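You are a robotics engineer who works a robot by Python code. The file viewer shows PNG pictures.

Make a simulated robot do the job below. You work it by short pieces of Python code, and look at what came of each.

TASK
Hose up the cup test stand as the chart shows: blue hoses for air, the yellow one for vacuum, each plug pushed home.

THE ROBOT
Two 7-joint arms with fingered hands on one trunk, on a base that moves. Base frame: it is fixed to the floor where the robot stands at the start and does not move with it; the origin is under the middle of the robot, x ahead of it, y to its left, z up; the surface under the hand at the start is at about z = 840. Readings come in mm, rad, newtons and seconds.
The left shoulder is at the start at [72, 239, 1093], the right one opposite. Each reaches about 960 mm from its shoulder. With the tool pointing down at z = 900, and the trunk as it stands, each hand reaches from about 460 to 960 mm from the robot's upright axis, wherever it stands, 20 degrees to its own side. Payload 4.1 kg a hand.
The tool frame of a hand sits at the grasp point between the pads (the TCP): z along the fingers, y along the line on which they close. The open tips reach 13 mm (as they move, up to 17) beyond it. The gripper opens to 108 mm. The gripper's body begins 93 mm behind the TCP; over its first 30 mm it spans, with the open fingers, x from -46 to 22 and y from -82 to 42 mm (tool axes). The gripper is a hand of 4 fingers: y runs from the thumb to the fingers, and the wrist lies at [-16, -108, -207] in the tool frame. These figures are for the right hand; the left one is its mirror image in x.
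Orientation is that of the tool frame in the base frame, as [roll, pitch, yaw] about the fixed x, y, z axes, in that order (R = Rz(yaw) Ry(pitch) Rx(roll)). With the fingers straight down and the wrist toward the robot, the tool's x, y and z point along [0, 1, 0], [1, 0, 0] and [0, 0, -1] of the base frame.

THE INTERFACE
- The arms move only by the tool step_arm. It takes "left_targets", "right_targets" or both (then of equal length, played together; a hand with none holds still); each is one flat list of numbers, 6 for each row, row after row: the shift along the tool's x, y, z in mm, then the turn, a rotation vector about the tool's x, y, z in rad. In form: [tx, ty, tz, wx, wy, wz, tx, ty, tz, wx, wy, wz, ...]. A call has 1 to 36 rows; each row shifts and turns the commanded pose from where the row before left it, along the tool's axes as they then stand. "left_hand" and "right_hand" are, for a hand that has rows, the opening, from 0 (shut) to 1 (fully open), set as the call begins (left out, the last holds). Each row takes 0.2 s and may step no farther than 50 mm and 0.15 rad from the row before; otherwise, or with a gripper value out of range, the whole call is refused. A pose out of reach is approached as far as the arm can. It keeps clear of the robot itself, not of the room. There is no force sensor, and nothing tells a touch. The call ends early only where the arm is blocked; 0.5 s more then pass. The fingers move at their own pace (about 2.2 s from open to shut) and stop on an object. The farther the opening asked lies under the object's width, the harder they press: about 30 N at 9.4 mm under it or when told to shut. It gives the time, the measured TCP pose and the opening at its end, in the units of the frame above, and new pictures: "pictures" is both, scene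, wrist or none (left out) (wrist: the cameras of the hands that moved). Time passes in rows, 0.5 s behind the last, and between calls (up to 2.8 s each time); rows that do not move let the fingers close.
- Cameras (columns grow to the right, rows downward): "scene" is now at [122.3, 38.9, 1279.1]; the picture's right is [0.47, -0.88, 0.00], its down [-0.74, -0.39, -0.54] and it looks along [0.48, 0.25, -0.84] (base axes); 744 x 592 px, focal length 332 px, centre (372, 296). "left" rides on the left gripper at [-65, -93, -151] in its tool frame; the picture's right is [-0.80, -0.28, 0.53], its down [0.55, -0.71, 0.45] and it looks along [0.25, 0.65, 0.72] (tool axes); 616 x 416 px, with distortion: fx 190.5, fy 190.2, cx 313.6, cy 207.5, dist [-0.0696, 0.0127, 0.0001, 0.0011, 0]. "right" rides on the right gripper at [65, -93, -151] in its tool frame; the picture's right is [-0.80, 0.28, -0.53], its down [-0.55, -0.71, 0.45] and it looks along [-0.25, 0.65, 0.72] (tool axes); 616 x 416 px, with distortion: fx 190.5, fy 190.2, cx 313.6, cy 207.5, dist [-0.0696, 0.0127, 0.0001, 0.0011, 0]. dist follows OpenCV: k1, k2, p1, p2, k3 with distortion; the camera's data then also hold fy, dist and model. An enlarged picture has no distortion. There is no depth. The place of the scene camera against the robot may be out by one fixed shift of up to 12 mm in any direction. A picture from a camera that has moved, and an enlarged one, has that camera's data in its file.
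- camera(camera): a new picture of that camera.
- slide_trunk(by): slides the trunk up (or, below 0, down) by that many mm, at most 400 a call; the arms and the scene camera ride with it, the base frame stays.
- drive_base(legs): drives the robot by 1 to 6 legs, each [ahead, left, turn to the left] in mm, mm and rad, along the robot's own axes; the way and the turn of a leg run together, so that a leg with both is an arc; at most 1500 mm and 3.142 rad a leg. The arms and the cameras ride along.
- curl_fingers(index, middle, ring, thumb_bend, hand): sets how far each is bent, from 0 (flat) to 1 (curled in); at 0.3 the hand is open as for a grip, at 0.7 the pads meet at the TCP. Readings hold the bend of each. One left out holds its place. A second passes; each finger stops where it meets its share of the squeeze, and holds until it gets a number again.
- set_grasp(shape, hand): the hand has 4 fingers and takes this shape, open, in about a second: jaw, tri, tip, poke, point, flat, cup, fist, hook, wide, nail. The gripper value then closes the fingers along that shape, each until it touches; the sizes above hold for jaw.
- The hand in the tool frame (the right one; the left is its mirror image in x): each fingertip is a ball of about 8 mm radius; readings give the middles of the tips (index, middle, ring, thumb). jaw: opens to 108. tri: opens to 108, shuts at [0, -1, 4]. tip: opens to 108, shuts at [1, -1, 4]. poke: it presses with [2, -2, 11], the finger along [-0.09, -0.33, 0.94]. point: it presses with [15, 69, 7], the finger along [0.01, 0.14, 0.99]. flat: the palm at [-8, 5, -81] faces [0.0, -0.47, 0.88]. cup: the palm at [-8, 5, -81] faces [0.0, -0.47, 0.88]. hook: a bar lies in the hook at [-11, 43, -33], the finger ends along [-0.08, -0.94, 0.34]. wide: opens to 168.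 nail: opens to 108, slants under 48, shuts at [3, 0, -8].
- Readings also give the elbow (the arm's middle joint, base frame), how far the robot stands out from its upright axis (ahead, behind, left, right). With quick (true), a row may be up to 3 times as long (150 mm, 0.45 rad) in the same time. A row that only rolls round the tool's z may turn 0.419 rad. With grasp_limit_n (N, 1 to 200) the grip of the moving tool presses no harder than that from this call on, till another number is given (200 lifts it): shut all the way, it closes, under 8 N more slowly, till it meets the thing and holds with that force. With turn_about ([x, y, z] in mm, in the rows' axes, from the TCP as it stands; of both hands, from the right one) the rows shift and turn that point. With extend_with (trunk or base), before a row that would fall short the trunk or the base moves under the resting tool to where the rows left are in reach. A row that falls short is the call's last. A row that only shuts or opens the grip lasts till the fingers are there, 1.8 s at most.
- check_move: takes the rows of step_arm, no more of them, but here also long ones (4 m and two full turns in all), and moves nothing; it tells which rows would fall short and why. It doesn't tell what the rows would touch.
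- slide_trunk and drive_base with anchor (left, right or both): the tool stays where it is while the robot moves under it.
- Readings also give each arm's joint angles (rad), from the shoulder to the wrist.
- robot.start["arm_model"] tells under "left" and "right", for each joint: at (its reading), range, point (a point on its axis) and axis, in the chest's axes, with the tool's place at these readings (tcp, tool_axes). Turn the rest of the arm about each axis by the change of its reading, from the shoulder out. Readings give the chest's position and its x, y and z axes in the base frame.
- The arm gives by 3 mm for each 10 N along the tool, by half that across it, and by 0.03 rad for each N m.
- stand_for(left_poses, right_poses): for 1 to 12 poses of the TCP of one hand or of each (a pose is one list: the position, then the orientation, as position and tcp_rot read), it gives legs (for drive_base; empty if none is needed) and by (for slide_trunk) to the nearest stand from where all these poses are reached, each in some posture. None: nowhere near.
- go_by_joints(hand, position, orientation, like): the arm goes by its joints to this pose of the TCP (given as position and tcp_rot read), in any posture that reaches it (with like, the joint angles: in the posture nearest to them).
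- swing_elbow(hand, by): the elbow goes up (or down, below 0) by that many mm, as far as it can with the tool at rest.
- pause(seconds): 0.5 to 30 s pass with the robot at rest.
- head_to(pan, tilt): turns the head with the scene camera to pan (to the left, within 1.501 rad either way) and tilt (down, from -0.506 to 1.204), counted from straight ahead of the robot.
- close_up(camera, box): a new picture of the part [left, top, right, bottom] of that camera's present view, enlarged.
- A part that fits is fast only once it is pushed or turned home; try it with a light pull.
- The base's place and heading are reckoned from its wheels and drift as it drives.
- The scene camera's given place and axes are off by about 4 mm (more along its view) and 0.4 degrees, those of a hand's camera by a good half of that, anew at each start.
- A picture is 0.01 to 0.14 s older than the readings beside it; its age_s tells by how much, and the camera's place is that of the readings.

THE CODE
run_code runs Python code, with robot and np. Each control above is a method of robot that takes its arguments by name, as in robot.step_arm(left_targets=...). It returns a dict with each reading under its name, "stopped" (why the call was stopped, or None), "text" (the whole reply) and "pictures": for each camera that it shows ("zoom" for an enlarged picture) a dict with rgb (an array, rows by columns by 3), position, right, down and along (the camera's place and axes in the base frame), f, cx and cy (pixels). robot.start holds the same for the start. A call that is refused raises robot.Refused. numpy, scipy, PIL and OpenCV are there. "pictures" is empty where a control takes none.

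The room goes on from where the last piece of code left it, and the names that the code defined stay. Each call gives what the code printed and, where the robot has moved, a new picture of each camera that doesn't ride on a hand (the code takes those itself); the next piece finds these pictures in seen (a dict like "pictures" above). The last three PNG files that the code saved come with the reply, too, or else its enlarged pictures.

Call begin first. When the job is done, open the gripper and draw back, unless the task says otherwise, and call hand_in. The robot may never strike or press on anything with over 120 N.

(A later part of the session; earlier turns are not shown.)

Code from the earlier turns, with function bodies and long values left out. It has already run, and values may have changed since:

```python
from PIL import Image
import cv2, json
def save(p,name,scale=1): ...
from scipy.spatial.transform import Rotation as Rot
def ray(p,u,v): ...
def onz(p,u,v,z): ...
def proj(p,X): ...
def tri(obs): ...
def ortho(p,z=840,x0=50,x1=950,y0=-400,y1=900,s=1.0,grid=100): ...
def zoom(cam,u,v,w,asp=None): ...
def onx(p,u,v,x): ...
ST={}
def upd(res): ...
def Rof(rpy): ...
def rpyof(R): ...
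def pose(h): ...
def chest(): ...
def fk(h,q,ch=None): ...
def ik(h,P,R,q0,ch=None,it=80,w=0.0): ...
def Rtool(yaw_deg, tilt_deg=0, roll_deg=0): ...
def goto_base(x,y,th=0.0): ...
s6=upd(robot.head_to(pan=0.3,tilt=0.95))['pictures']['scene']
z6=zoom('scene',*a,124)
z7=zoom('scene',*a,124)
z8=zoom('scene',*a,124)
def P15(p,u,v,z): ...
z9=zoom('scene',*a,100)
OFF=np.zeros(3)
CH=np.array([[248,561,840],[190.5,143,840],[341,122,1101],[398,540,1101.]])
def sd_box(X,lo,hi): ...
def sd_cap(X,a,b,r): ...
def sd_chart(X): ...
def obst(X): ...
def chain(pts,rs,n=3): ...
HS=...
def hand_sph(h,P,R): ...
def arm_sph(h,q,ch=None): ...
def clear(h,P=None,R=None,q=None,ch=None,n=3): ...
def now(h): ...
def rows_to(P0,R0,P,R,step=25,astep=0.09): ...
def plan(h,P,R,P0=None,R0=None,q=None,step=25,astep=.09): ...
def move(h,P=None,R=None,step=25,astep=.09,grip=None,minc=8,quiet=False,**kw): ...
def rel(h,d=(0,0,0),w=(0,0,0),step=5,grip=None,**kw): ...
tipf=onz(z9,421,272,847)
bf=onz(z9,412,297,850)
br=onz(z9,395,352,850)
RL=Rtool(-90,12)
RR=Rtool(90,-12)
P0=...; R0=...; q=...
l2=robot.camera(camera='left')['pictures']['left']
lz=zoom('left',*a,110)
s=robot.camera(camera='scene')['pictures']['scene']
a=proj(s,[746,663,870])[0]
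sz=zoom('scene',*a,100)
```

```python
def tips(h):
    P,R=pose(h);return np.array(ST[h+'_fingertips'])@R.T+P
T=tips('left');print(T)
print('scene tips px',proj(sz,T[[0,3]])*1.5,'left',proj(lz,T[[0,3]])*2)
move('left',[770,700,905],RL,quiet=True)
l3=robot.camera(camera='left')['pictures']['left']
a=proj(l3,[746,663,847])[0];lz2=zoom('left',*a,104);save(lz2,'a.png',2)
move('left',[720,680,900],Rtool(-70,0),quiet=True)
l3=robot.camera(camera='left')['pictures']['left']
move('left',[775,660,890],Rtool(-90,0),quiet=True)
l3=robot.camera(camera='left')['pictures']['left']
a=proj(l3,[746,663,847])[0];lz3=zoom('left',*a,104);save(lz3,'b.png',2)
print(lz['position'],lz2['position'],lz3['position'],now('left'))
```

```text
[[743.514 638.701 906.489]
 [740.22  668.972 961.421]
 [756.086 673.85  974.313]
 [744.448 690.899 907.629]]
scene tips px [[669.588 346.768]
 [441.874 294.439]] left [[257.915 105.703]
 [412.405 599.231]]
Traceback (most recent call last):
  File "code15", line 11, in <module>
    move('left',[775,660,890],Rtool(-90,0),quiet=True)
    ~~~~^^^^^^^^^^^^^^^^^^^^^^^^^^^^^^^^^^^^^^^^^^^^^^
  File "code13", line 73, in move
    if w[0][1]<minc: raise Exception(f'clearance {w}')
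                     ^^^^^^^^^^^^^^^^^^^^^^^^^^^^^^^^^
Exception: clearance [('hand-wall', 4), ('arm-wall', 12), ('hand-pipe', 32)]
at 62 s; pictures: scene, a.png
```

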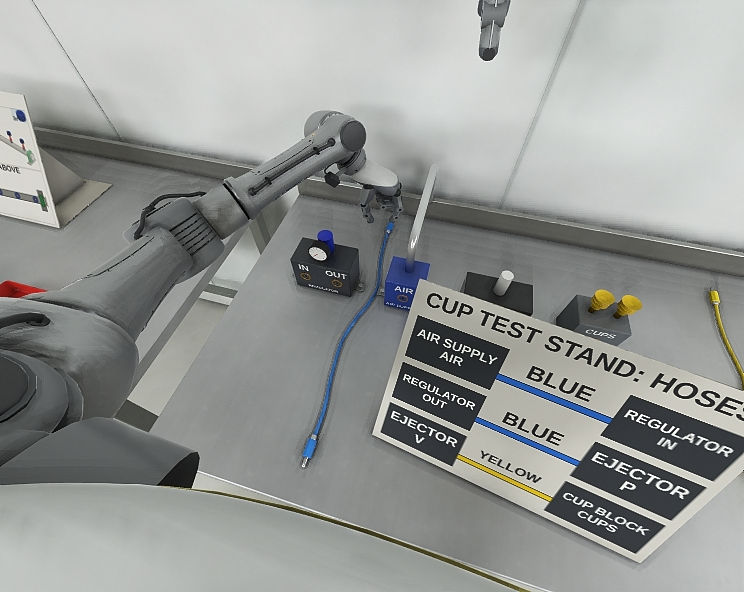

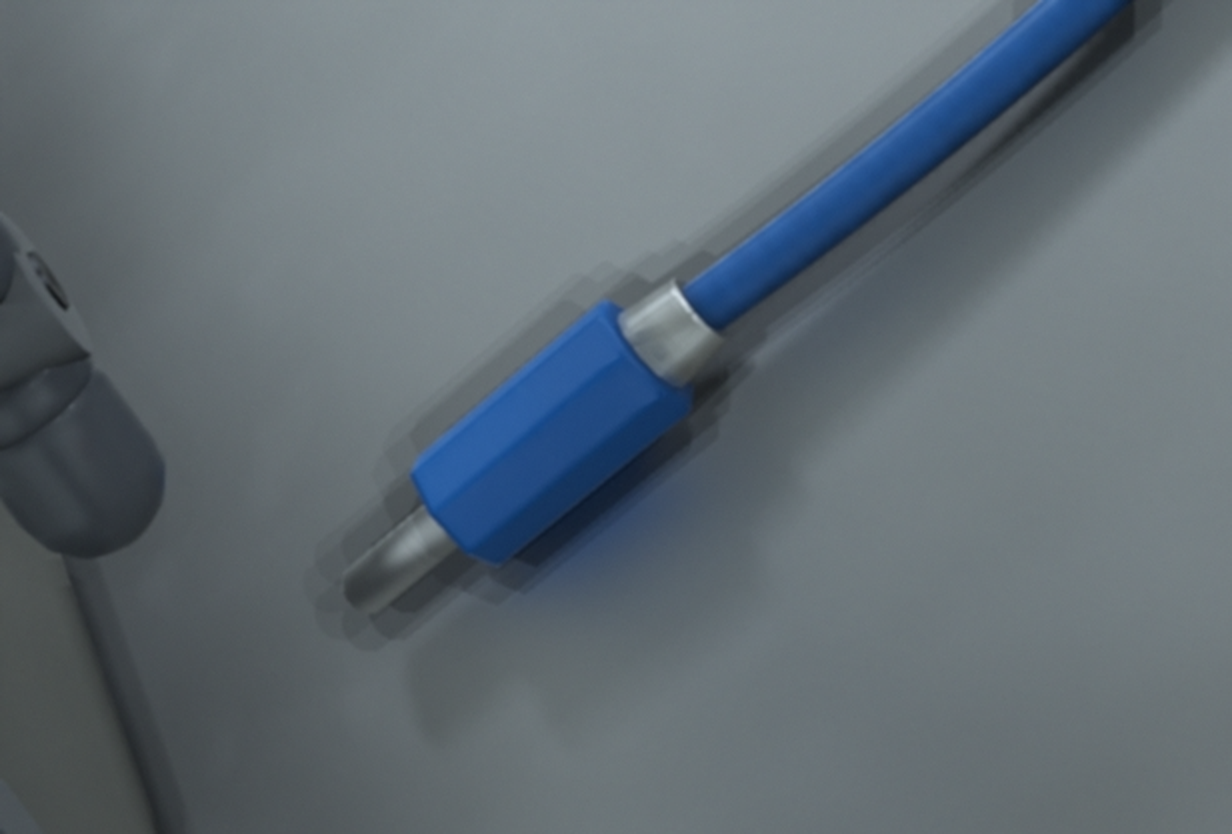

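```python
from scipy.optimize import least_squares
from scipy.ndimage import map_coordinates, gaussian_filter
PW,PL,PINL,PINR=14.0,29.0,16.0,3.0
def pframe(x):
    # x: centre of body front face (3), yaw, pitch(up), roll in deg
    return np.array(x[:3]),Rot.from_euler('ZYX',[x[3],-x[4],x[5]],degrees=True).as_matrix()
def octv(x,W=None,L=None):
    W=W or PW;L=L or PL
    c,R=pframe(x);a=np.radians(22.5+45*np.arange(8));r=W/2/np.cos(np.radians(22.5))
    V=np.array([[s,r*np.cos(t),r*np.sin(t)] for s in(0,-L) for t in a]);return V@R.T+c
def circ(c,R,s,r,n=32):
    t=np.linspace(0,2*np.pi,n,endpoint=False);return np.stack([np.full(n,s),r*np.cos(t),r*np.sin(t)],1)@R.T+c
def ppin(p,X):
    Y=np.atleast_2d(X)-np.array(p['position']);z=Y@np.array(p['along'])
    return np.stack([Y@np.array(p['right'])/z*p['f']+p['cx'],Y@np.array(p['down'])/z*p.get('fy',p['f'])+p['cy']],1)
def draw(p,x=None,sc=2,pts=None,lines=None,name=None,gain=1.0,crop=None):
    im=cv2.resize(np.clip(p['rgb']*float(gain),0,255).astype(np.uint8),None,fx=sc,fy=sc,interpolation=cv2.INTER_CUBIC)
    def S(X):return np.round(((proj(p,X)+.5)*sc-.5)*16).astype(np.int32)
    if x is not None:
        c,R=pframe(x);V=S(octv(x))
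        cv2.polylines(im,[cv2.convexHull(V)],True,(255,0,0),1,cv2.LINE_AA,4)
        cv2.polylines(im,[cv2.convexHull(S(np.vstack([circ(c,R,0,PINR),circ(c,R,PINL-1.2,PINR),circ(c,R,PINL,PINR-1.2)])))],True,(255,0,0),1,cv2.LINE_AA,4)
    for L in (lines or []):cv2.polylines(im,[S(L)],True,(0,255,0),1,cv2.LINE_AA,4)
    if pts is not None:
        for u in S(pts):cv2.circle(im,tuple(int(t) for t in u),48,(255,0,255),1,cv2.LINE_AA,4)
    if crop is not None:im=im[crop[1]:crop[3],crop[0]:crop[2]]
    if name:Image.fromarray(im).save(name)
    return im
def colmap(p,col):
    I=p['rgb'].astype(float);I=np.stack([gaussian_filter(I[...,k],0.8) for k in range(3)],-1)
    s=I.sum(-1)+30
    return (I[...,2]-I[...,0])/s if col=='b' else ((I[...,0]+I[...,1])/2-I[...,2])/s
def fitplug(ps,x0,col='b',free=(0,1,2,3,4,5),size=False,rng=(25,12,6,4),prior=None):
    x=np.r_[np.array(x0,float),PW,PL];fr=list(free)+([6,7] if size else [])
    Ms=[colmap(p,col) for p in ps]
    for rg in rng:
        obs=[]
        V=octv(x,x[6],x[7])
        for k,p in enumerate(ps):
            U=ppin(p,V);h=cv2.convexHull(U.astype(np.float32),returnPoints=False)[:,0];cen=U.mean(0)
            for i,j in zip(h,np.roll(h,-1)):
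                d=U[j]-U[i];L=np.linalg.norm(d)
                if L<4:continue
                n=np.array([d[1],-d[0]])/L
                if n@(U[i]-cen)<0:n=-n
                for t in np.linspace(.1,.9,max(2,int(L/4))):
                    q=U[i]+t*d;s=np.arange(-rg,rg+.1,.5);Q=q+s[:,None]*n
                    v=map_coordinates(Ms[k],[Q[:,1],Q[:,0]],order=1,mode='nearest');g=v[:-4]-v[4:];m=np.argmax(g)
                    if g[m]>0.05:obs.append((k,i,j,t,Q[m+2],n))
        def f(y):
            xx=x.copy();xx[fr]=y;V=octv(xx,xx[6],xx[7]);Us=[ppin(p,V) for p in ps]
            r=[(Us[k][i]*(1-t)+Us[k][j]*t-q)@n for k,i,j,t,q,n in obs]
            return np.r_[r,(xx[:6]-np.array(x0))*(np.array(prior) if prior is not None else 0.02)]
        r=least_squares(f,x[fr],loss='cauchy',f_scale=max(.7,rg/8));x[fr]=r.x
    return (x if size else x[:6]),np.median(np.abs(r.fun)),len(obs)
print(tri([(lz,700/2,405/2),(lz2,635/2,355/2)]),tri([(lz,775/2,347/2),(lz2,702/2,307/2)]))
x0=[761,664,847,2,0,0]
for ps in([lz],[lz2],[sz]):
    print(fitplug(ps,x0,free=(0,1,3),size=True))
xf,_,_=o=fitplug([lz,lz2],x0,size=True,free=(0,1,2,3));print(o)
draw(lz,xf,name='a.png');draw(lz2,xf,name='b.png');draw(sz,xf,name='c.png',sc=1.5)
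```

```text
(array([735.001, 669.807, 862.293]), [0.0, 0.0]) (array([728.809, 664.942, 853.748]), [0.4, 0.4])
(array([761.   , 664.   , 847.   ,   2.   ,   0.   ,   0.   ,   8.745, 743.085]), np.float64(2.4263247446190777e-10), 1)
(array([761.   , 664.   , 847.   ,   2.   ,   0.   ,   0.   ,   3.131, 754.389]), np.float64(4.356469942567998e-09), 0)
(array([761.209, 663.957, 847.   ,   1.016,   0.   ,   0.   ,  13.907,  26.804]), np.float64(0.03829473742178462), 45)
(array([766.086, 662.369, 848.749,   1.051,   0.   ,   0.   ,  12.23 ,   7.837]), np.float64(0.6722943270161397), 59)
at 62 s; pictures: a.png, b.png, c.png
```

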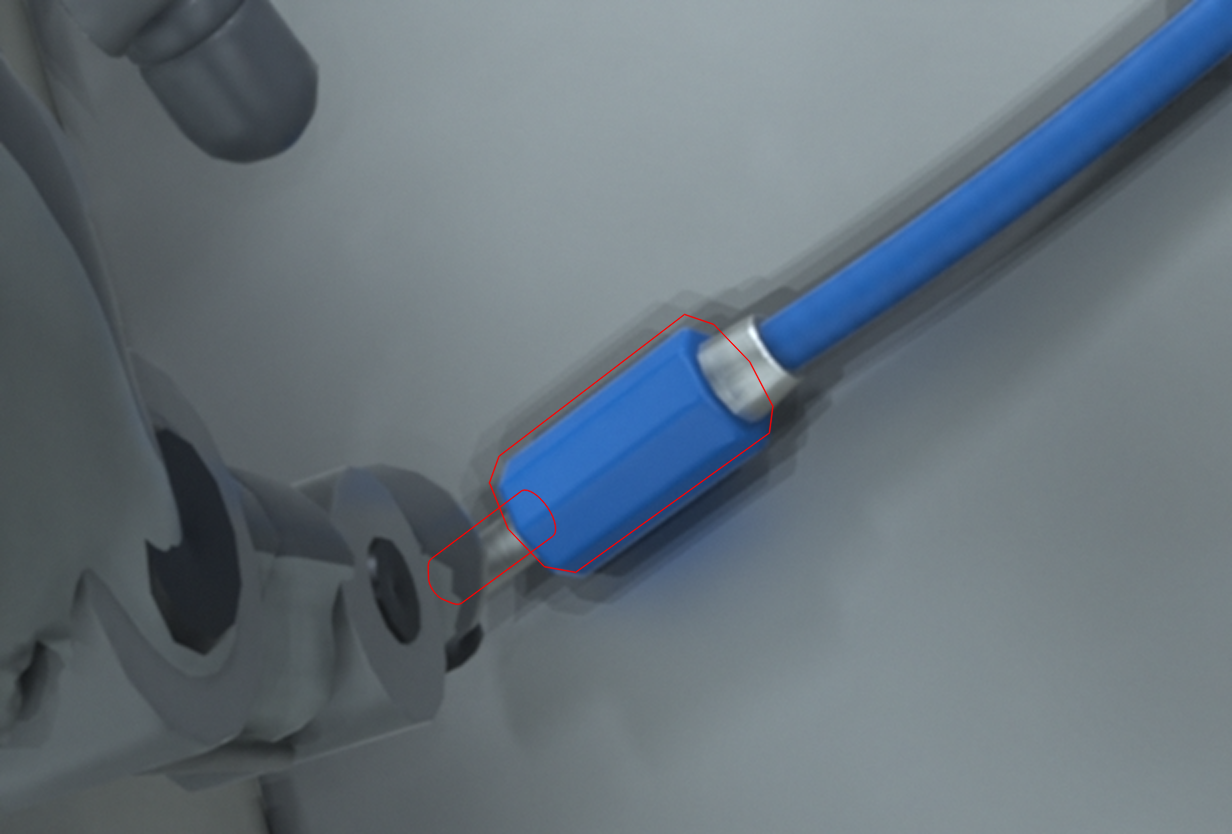

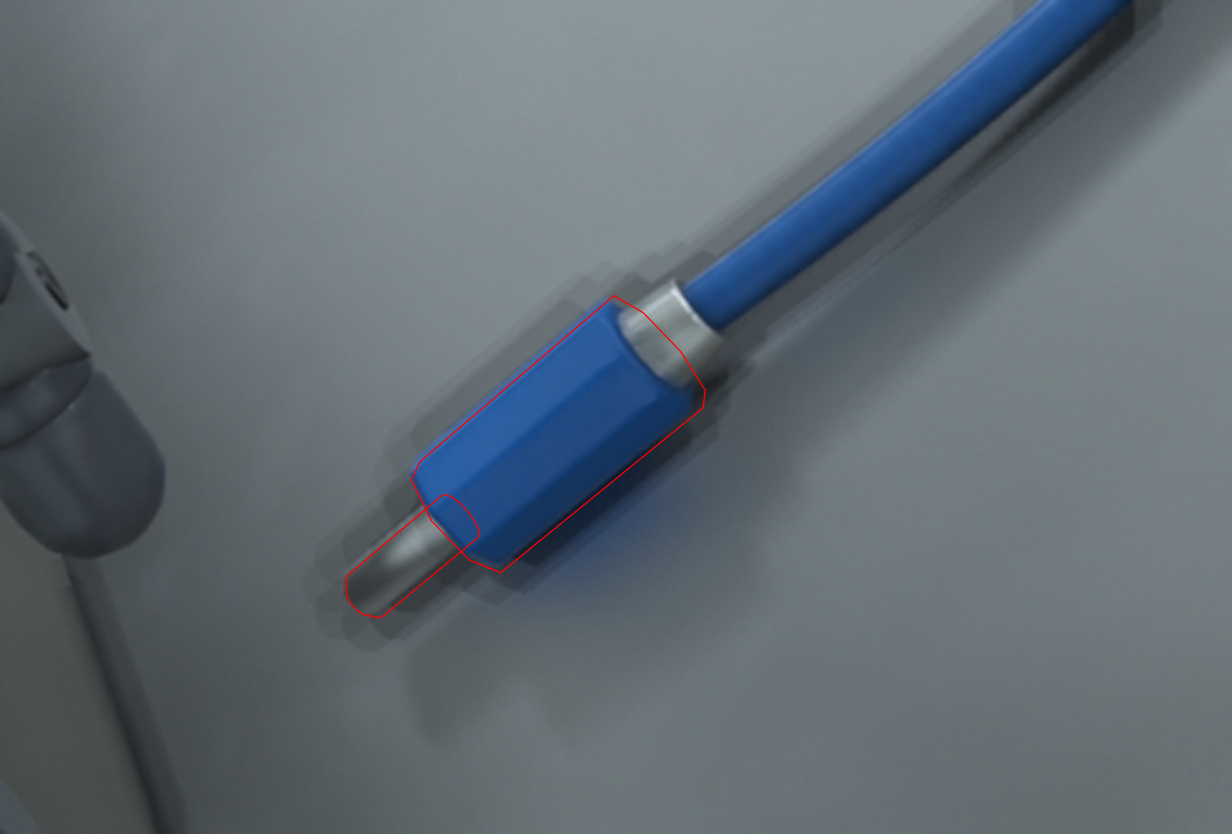

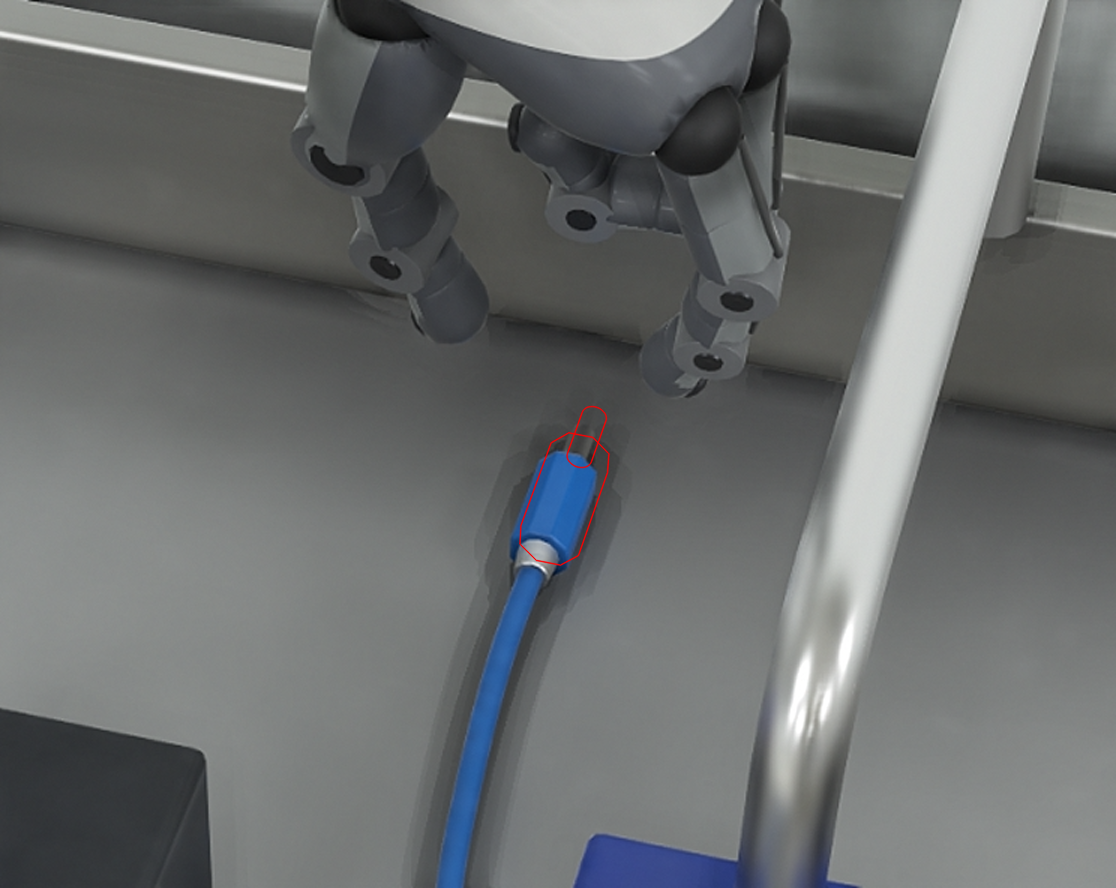

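```python
PL=27.5
RL1=Rtool(-89,12)
move('left',[746.5,663,885],RL1,grip=0.23)
move('left',[746.5,663,858],RL1,step=8)
for i in range(7):
    rel('left',[0,0,-1.0])
    print(pose('left')[0],tips('left')[[0,3]].round(1).tolist(),ST['left_fingertips'][0],ST['left_fingertips'][3])
def look(cam,X,w=104,name=None,sc=None,gain=1.0):
    p=robot.camera(camera=cam)['pictures'][cam];a=proj(p,X)[0];z=zoom(cam,*a,w)
    if name:draw(z,sc=sc or (1.5 if cam=='scene' else 2),name=name,gain=gain)
    return z
z1=look('left',[748,663,850],name='a.png');z2=look('scene',[748,663,850],70,name='b.png')
```

```text
left at [746.8 662.  887.4] err [ 0.3 -1.   2.4] [-0.   0.3  0.2] q [ 0.92  0.58 -0.67  1.21  1.43 -1.2  -1.12] [('hand-pipe', 35), ('hand-wall', 57), ('hand-reg', 64)]
left at [747.4 663.7 856.3] err [ 0.9  0.7 -1.7] [-0.  -0.  -0.1] q [ 0.9   0.55 -0.68  1.14  1.43 -1.17 -1.18] [('hand-wall', 40), ('arm-reg', 45), ('hand-pipe', 50)]
[747.8 665.9 855.1] [[749.5, 646.5, 850.3], [749.2, 687.0, 852.3]] [0.3, 19.4, 5.0] [1.1, -21.1, 3.1]
[747.9 665.8 855.3] [[749.6, 646.4, 850.5], [749.3, 686.9, 852.5]] [0.3, 19.4, 5.0] [1.1, -21.1, 3.1]
[747.8 664.8 855.1] [[749.4, 645.4, 850.3], [749.2, 685.9, 852.2]] [0.3, 19.4, 5.0] [1.1, -21.1, 3.1]
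[747.5 664.8 854.9] [[749.1, 645.4, 850.1], [748.9, 685.9, 852.1]] [0.3, 19.4, 5.0] [1.1, -21.1, 3.1]
[747.8 664.7 853.1] [[749.4, 643.3, 848.9], [749.2, 685.8, 850.4]] [0.4, 21.4, 4.3] [1.1, -21.1, 3.1]
[748.  663.1 853.9] [[749.4, 643.5, 850.1], [749.1, 684.2, 851.1]] [0.3, 19.6, 4.1] [0.8, -21.1, 2.9]
[748.1 663.2 854. ] [[749.6, 643.6, 850.1], [749.0, 684.5, 851.5]] [0.3, 19.6, 4.1] [0.7, -21.3, 2.7]
at 68 s; pictures: scene, a.png, b.png
```

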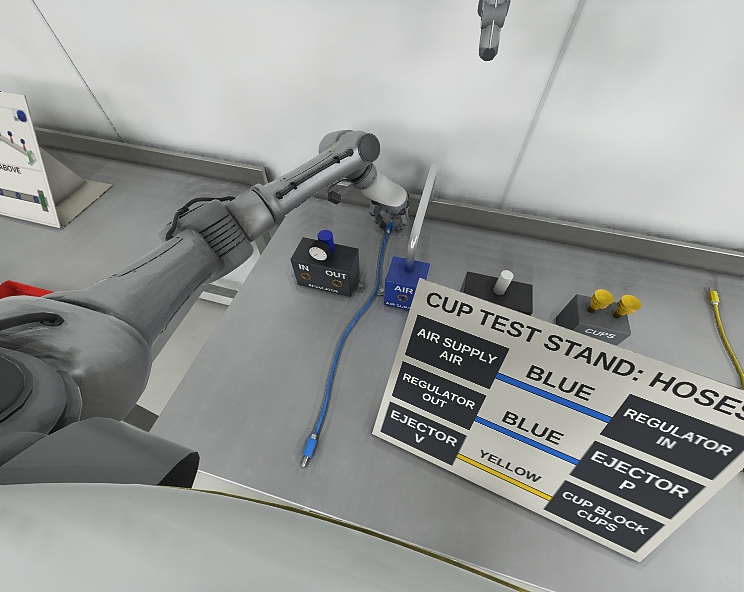

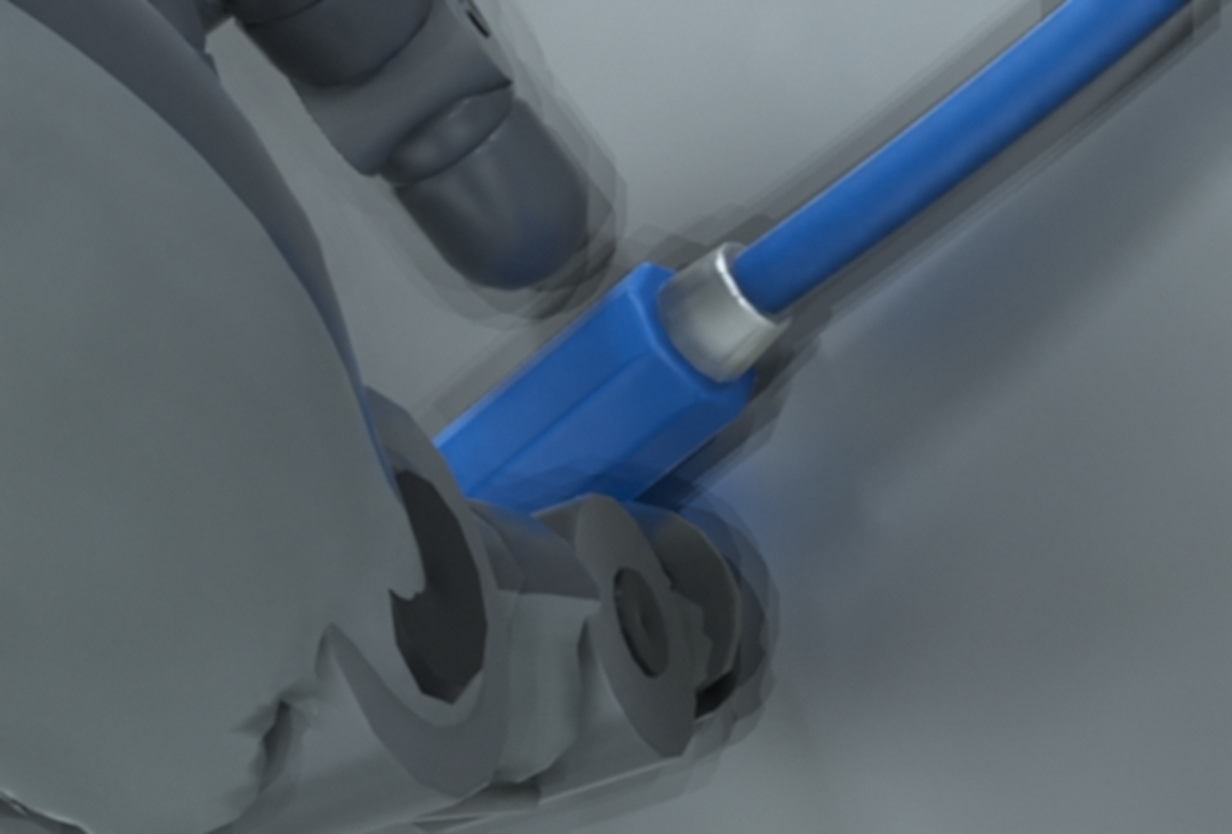

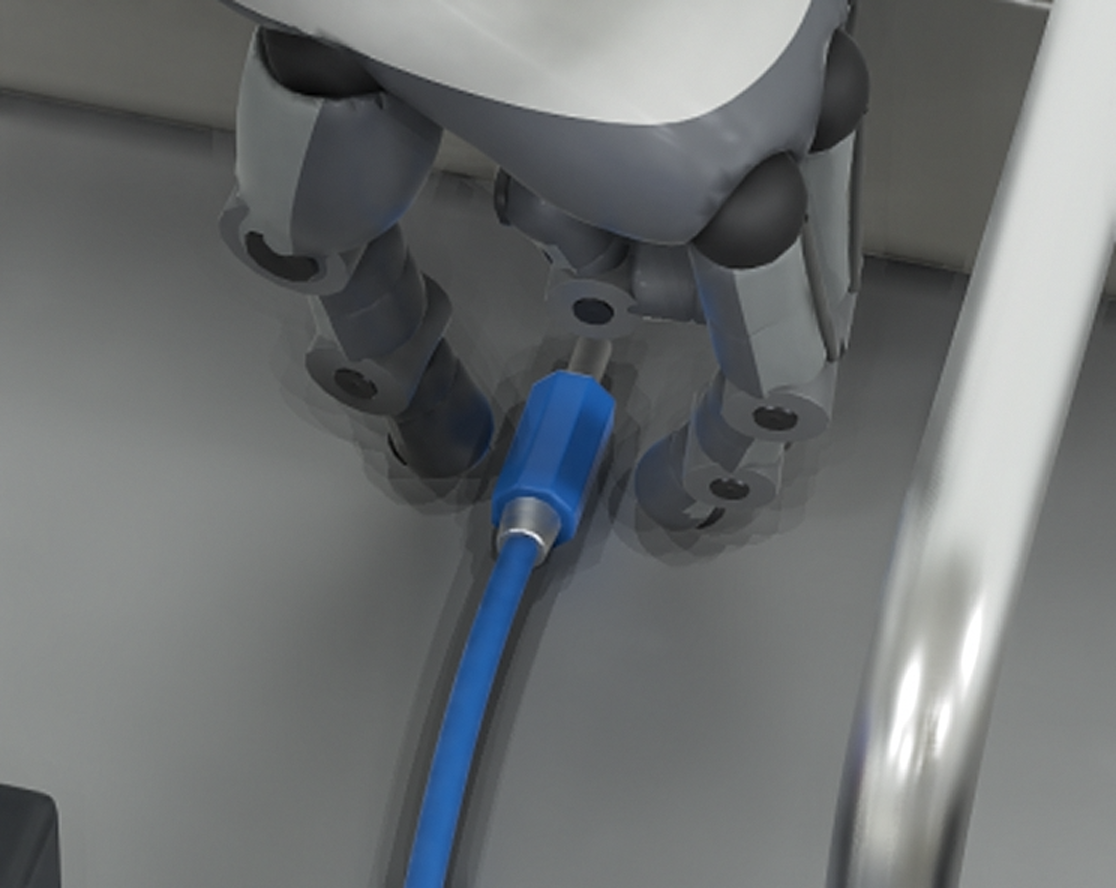

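```python
def grip(h,g,n=1,**kw):
    res=upd(robot.step_arm(**{h+'_targets':[0.0]*6*n,h+'_hand':g},**kw))
    print(h,'gap',ST[h+'_finger_gap'],ST[h+'_fingertips'][0],ST[h+'_fingertips'][3],pose(h)[0]);return res
grip('left',0.0,3)
z1=look('left',[748,663,850],name='a.png')
rel('left',[0,0,25],step=5)
grip('left',0.0)
z1=look('left',pose('left')[0],name='b.png');z2=look('scene',pose('left')[0],70,name='c.png')
```

```text
left gap 6.1 [-1.4, 11.0, 6.0] [0.1, -15.1, 4.4] [747.7 664.4 854.2]
left gap 0.0 [-2.4, 2.9, 3.9] [-1.6, -7.0, 3.0] [746.8 664.7 876.8]
at 71 s; pictures: scene, a.png, b.png, c.png
```

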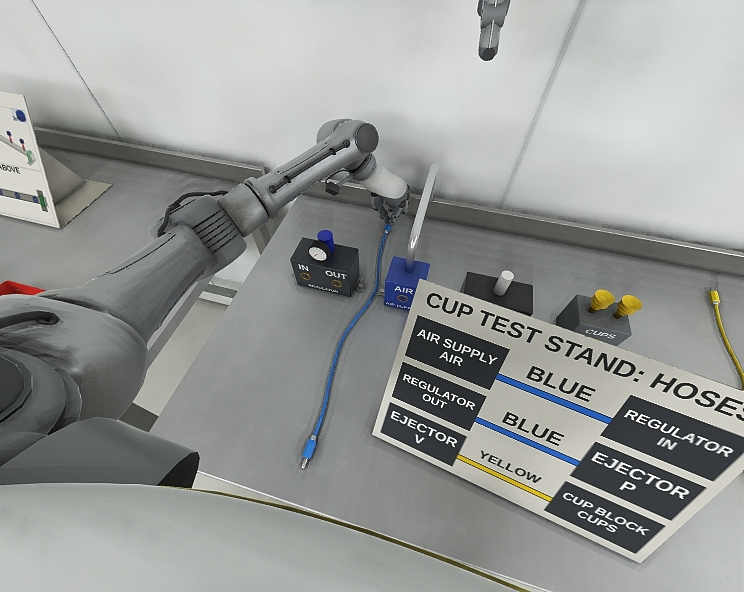

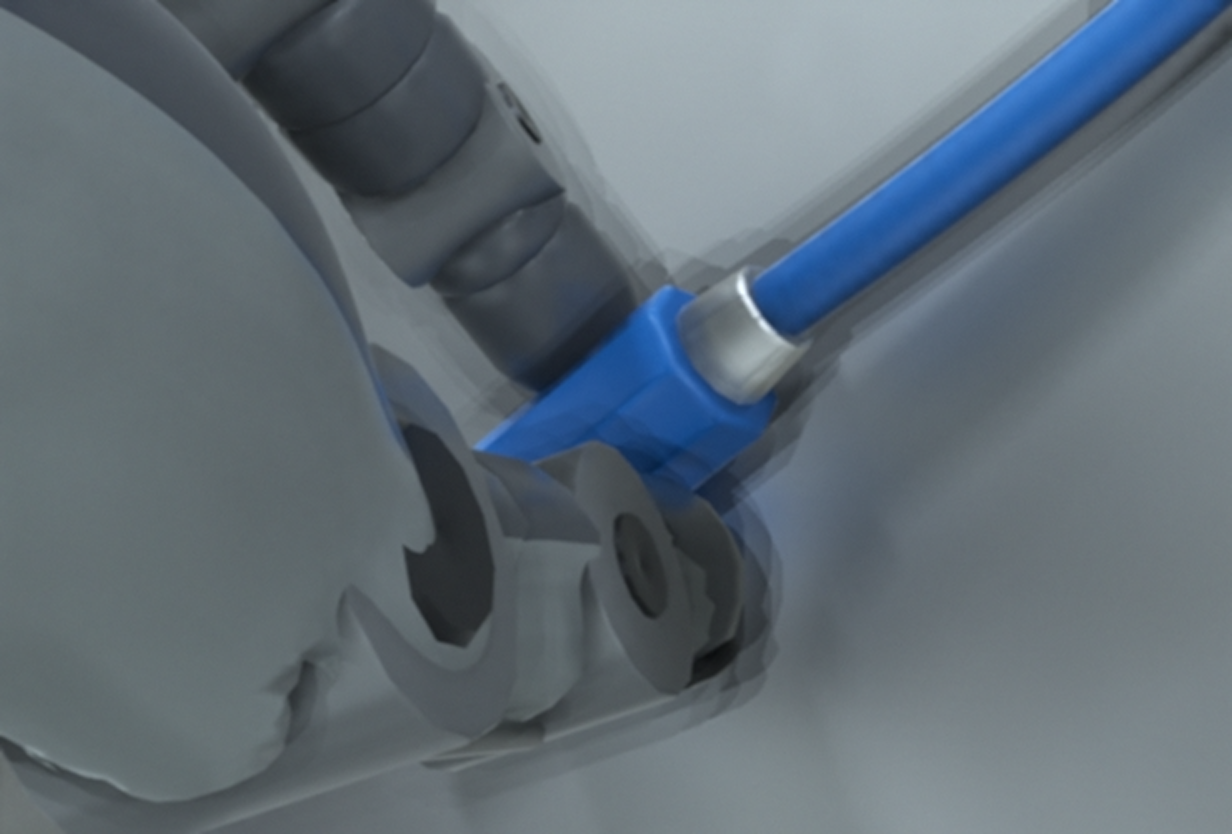

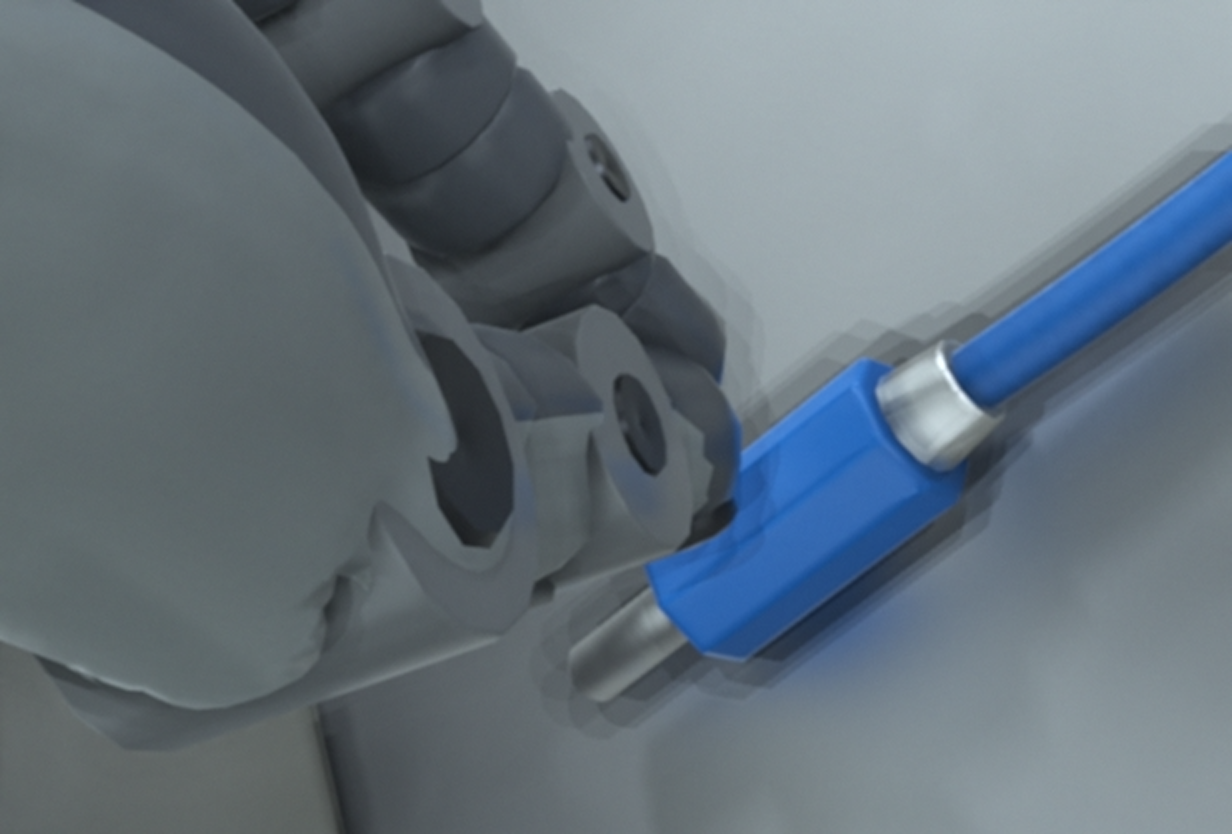

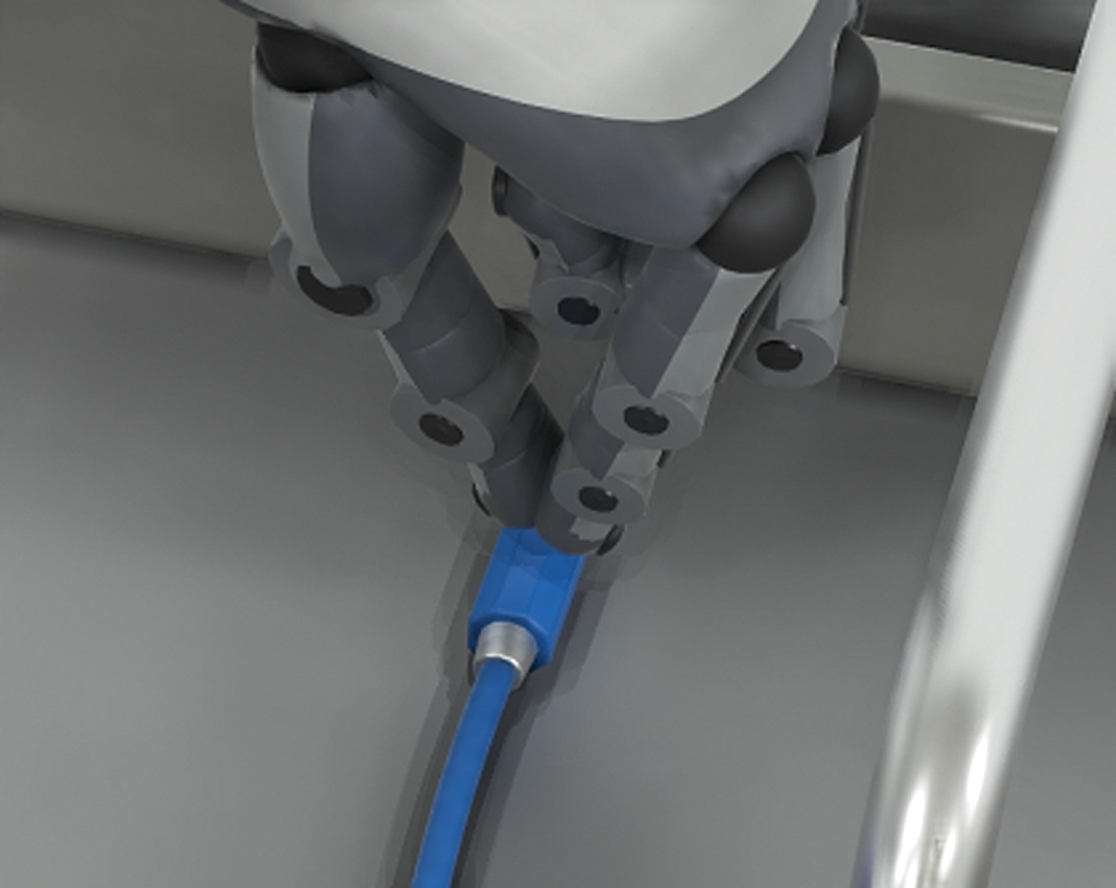

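```python
move('left',[735,670,910],RL1,grip=0.3)
res=upd(robot.set_grasp(shape='nail',hand='right'));print(ST['right_fingertips'],ST['right_finger_gap'])
move('right',[420,480,1300],Rtool(90,0))
upd(robot.head_to(pan=0.0,tilt=0.35))
ims=[]
for shp,g in [('nail',0.24),('nail',0.13),('tip',0.13),('tri',0.13)]:
    if ST['right_shape']!=shp:upd(robot.set_grasp(shape=shp,hand='right'))
    grip('right',g,2)
    ims.append(look('scene',pose('right')[0]+[0,0,15],110)['rgb'])
Image.fromarray(np.vstack([np.hstack(ims[:2]),np.hstack(ims[2:])])).save('a.png')
```

```text
left at [733.7 670.5 908.5] err [-1.3  0.5 -1.5] [ 0.  -0.3 -0. ] q [ 0.9   0.63 -0.65  1.32  1.43 -1.23 -1.06] [('hand-pipe', 41), ('hand-reg', 67), ('hand-wall', 72)]
[[1.6, 59.8, 3.1], [-10.2, -4.0, -46.8], [-27.4, -6.8, -60.2], [-7.8, -60.4, 2.6]] 100.6
right at [ 440.3  487.4 1306.9] err [20.3  7.4  6.9] [  0.2   0.5 -15.6] q [ 1.38  0.56 -0.34  1.81 -1.57  1.82 -3.  ] [('arm-chart', 95), ('arm-gus', 167), ('hand-chart', 204)]
right gap 26.1 [1.9, 21.6, -7.0] [0.2, -21.9, -9.7] [ 440.8  487.7 1306.9]
right gap 13.0 [2.7, 12.8, -8.2] [1.5, -13.7, -8.6] [ 440.8  487.7 1306.9]
right gap 13.9 [1.3, 14.4, 4.4] [-0.8, -14.8, 2.9] [ 440.8  487.7 1306.9]
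right gap 14.5 [9.1, 14.0, 5.0] [-0.2, -15.2, 2.5] [ 440.8  487.7 1306.9]
at 90 s; pictures: scene, a.png
```

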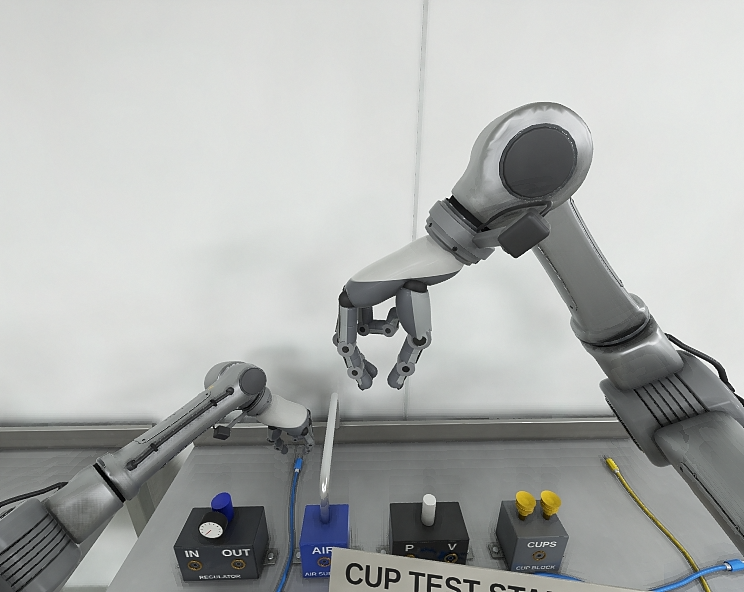

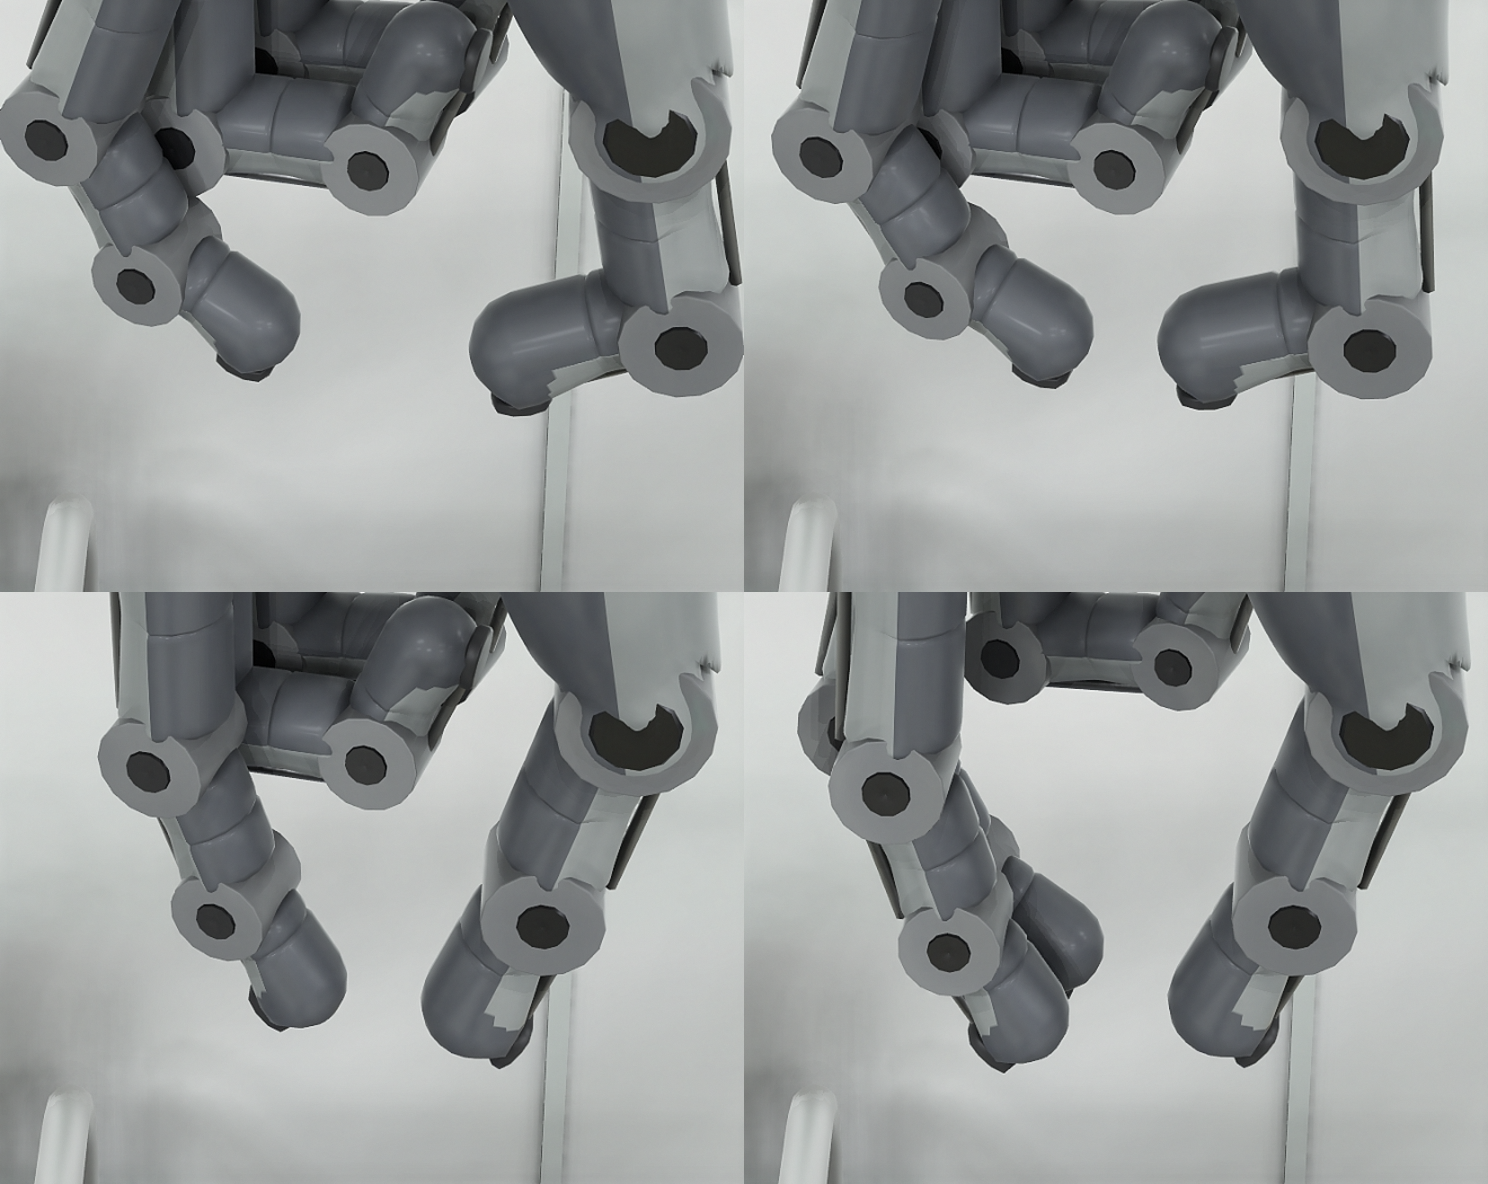

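```python
upd(robot.set_grasp(shape='nail',hand='left'))
RL0=Rtool(-89,0)
move('left',[749.5,663,900],RL0,grip=0.23)
grip('left',0.23)
move('left',[749.5,663,850],RL0,step=8)
upd(robot.head_to(pan=0.2,tilt=0.8))
for i in range(6):
    rel('left',[0,0,-1.5])
    print(pose('left')[0],ST['left_fingertips'][0],ST['left_fingertips'][3])
z1=look('left',[748,663,850],name='a.png');z2=look('scene',[748,663,850],60,name='b.png')
```

```text
left at [752.1 663.9 900.7] err [2.6 0.9 0.7] [-0.3 -0.1 -0.3] q [ 1.1   0.49 -0.67  0.84  1.57 -1.39 -1.21] [('arm-wall', 22), ('hand-wall', 28), ('hand-pipe', 35)]
left gap 25.5 [-1.7, 20.3, -7.9] [-0.6, -21.0, -8.7] [751.8 663.6 900.6]
left at [750.4 661.5 848.6] err [ 0.9 -1.5 -1.4] [ 0.2  0.2 -0.4] q [ 1.09  0.42 -0.7   0.69  1.57 -1.33 -1.32] [('hand-wall', 24), ('arm-wall', 27), ('hand-pipe', 53)]
[748.9 664.3 847.5] [-1.7, 20.3, -7.9] [-0.6, -21.0, -8.7]
[748.4 663.9 844.7] [-1.7, 20.3, -7.9] [-0.6, -21.0, -8.7]
[749.8 661.5 842.8] [-1.7, 20.3, -7.9] [-0.6, -21.0, -8.7]
[748.9 662.2 842.1] [-1.7, 20.3, -7.9] [-0.6, -21.0, -8.7]
[749.3 662.2 841.4] [-1.7, 20.3, -7.9] [-0.6, -21.0, -8.7]
[747.8 661.8 841.9] [-1.7, 20.3, -7.9] [-0.6, -21.0, -8.7]
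at 101 s; pictures: scene, a.png, b.png
```

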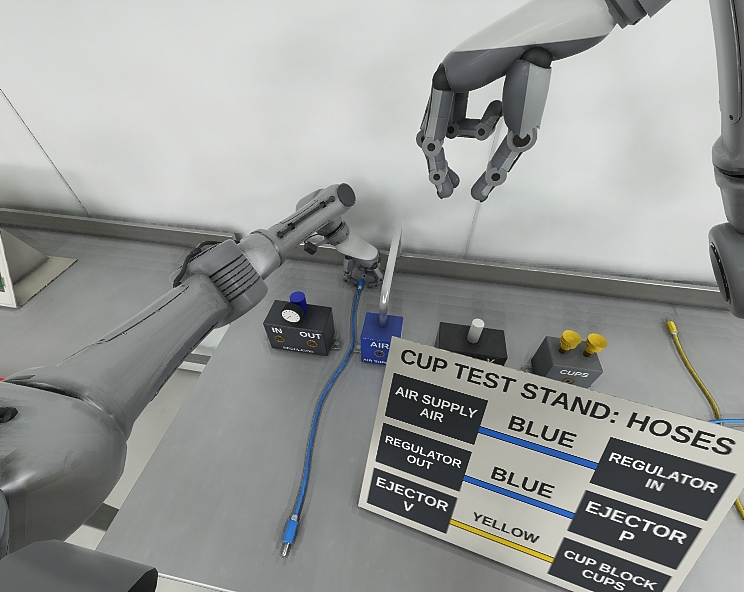

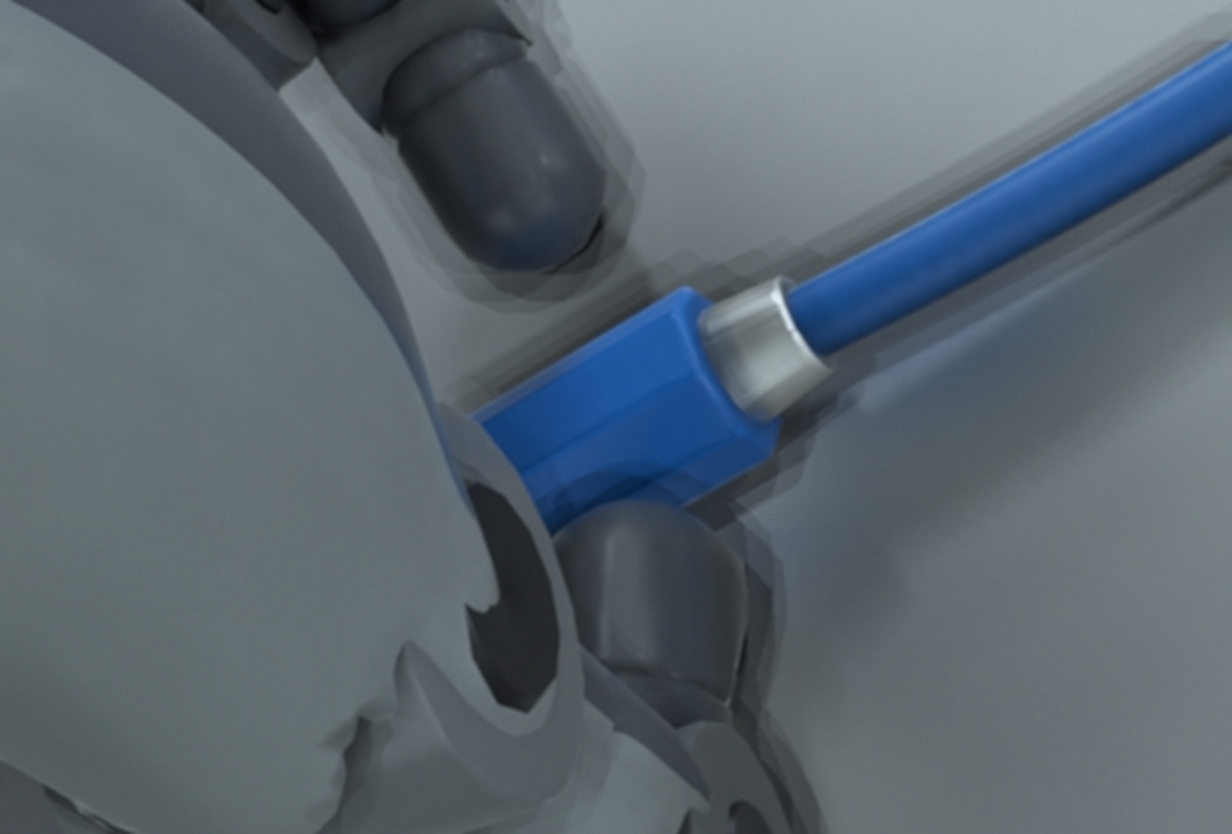

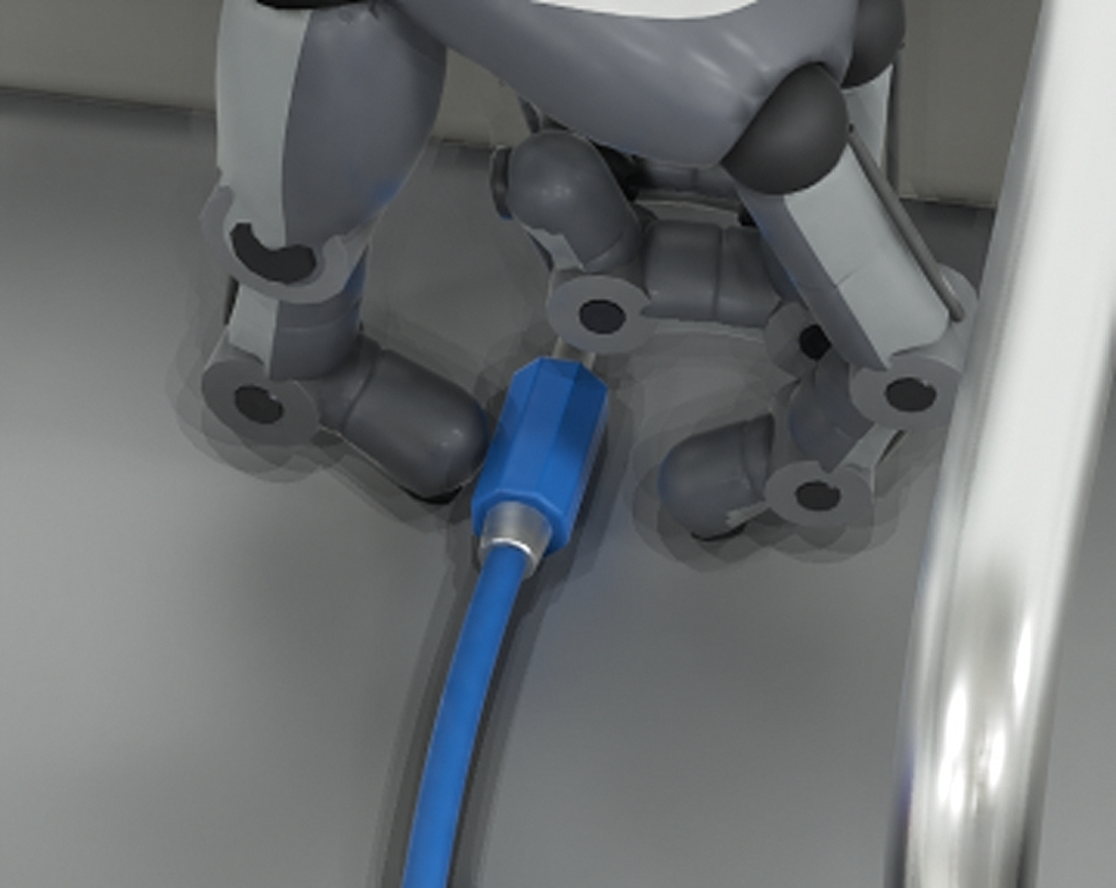

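```python
rel('left',[0,2.5,0]);rel('left',[0,0,-1.0]);print(pose('left')[0],ST['left_fingertips'][0],ST['left_fingertips'][3])
grip('left',0.0,5,grasp_limit_n=5)
grip('left',0.0,3)
z1=look('left',[748,663,850],name='a.png')
rel('left',[0,0,24],step=6)
grip('left',0.0)
z1=look('left',pose('left')[0]+[0,0,8],name='b.png');z2=look('scene',pose('left')[0]+[0,0,8],60,name='c.png')
```

```text
[747.8 664.2 840.5] [-1.6, 19.8, -7.8] [-0.6, -21.0, -8.7]
left gap 9.5 [-3.2, 13.4, -8.0] [-1.2, -12.6, -9.4] [748.3 664.5 840.3]
left gap 9.4 [-3.2, 13.4, -8.0] [-1.5, -11.7, -9.1] [749.6 663.9 840. ]
left gap 9.9 [-3.2, 13.4, -8.0] [-1.9, -13.1, -9.6] [750.  666.  864.5]
at 107 s; pictures: scene, a.png, b.png, c.png
```

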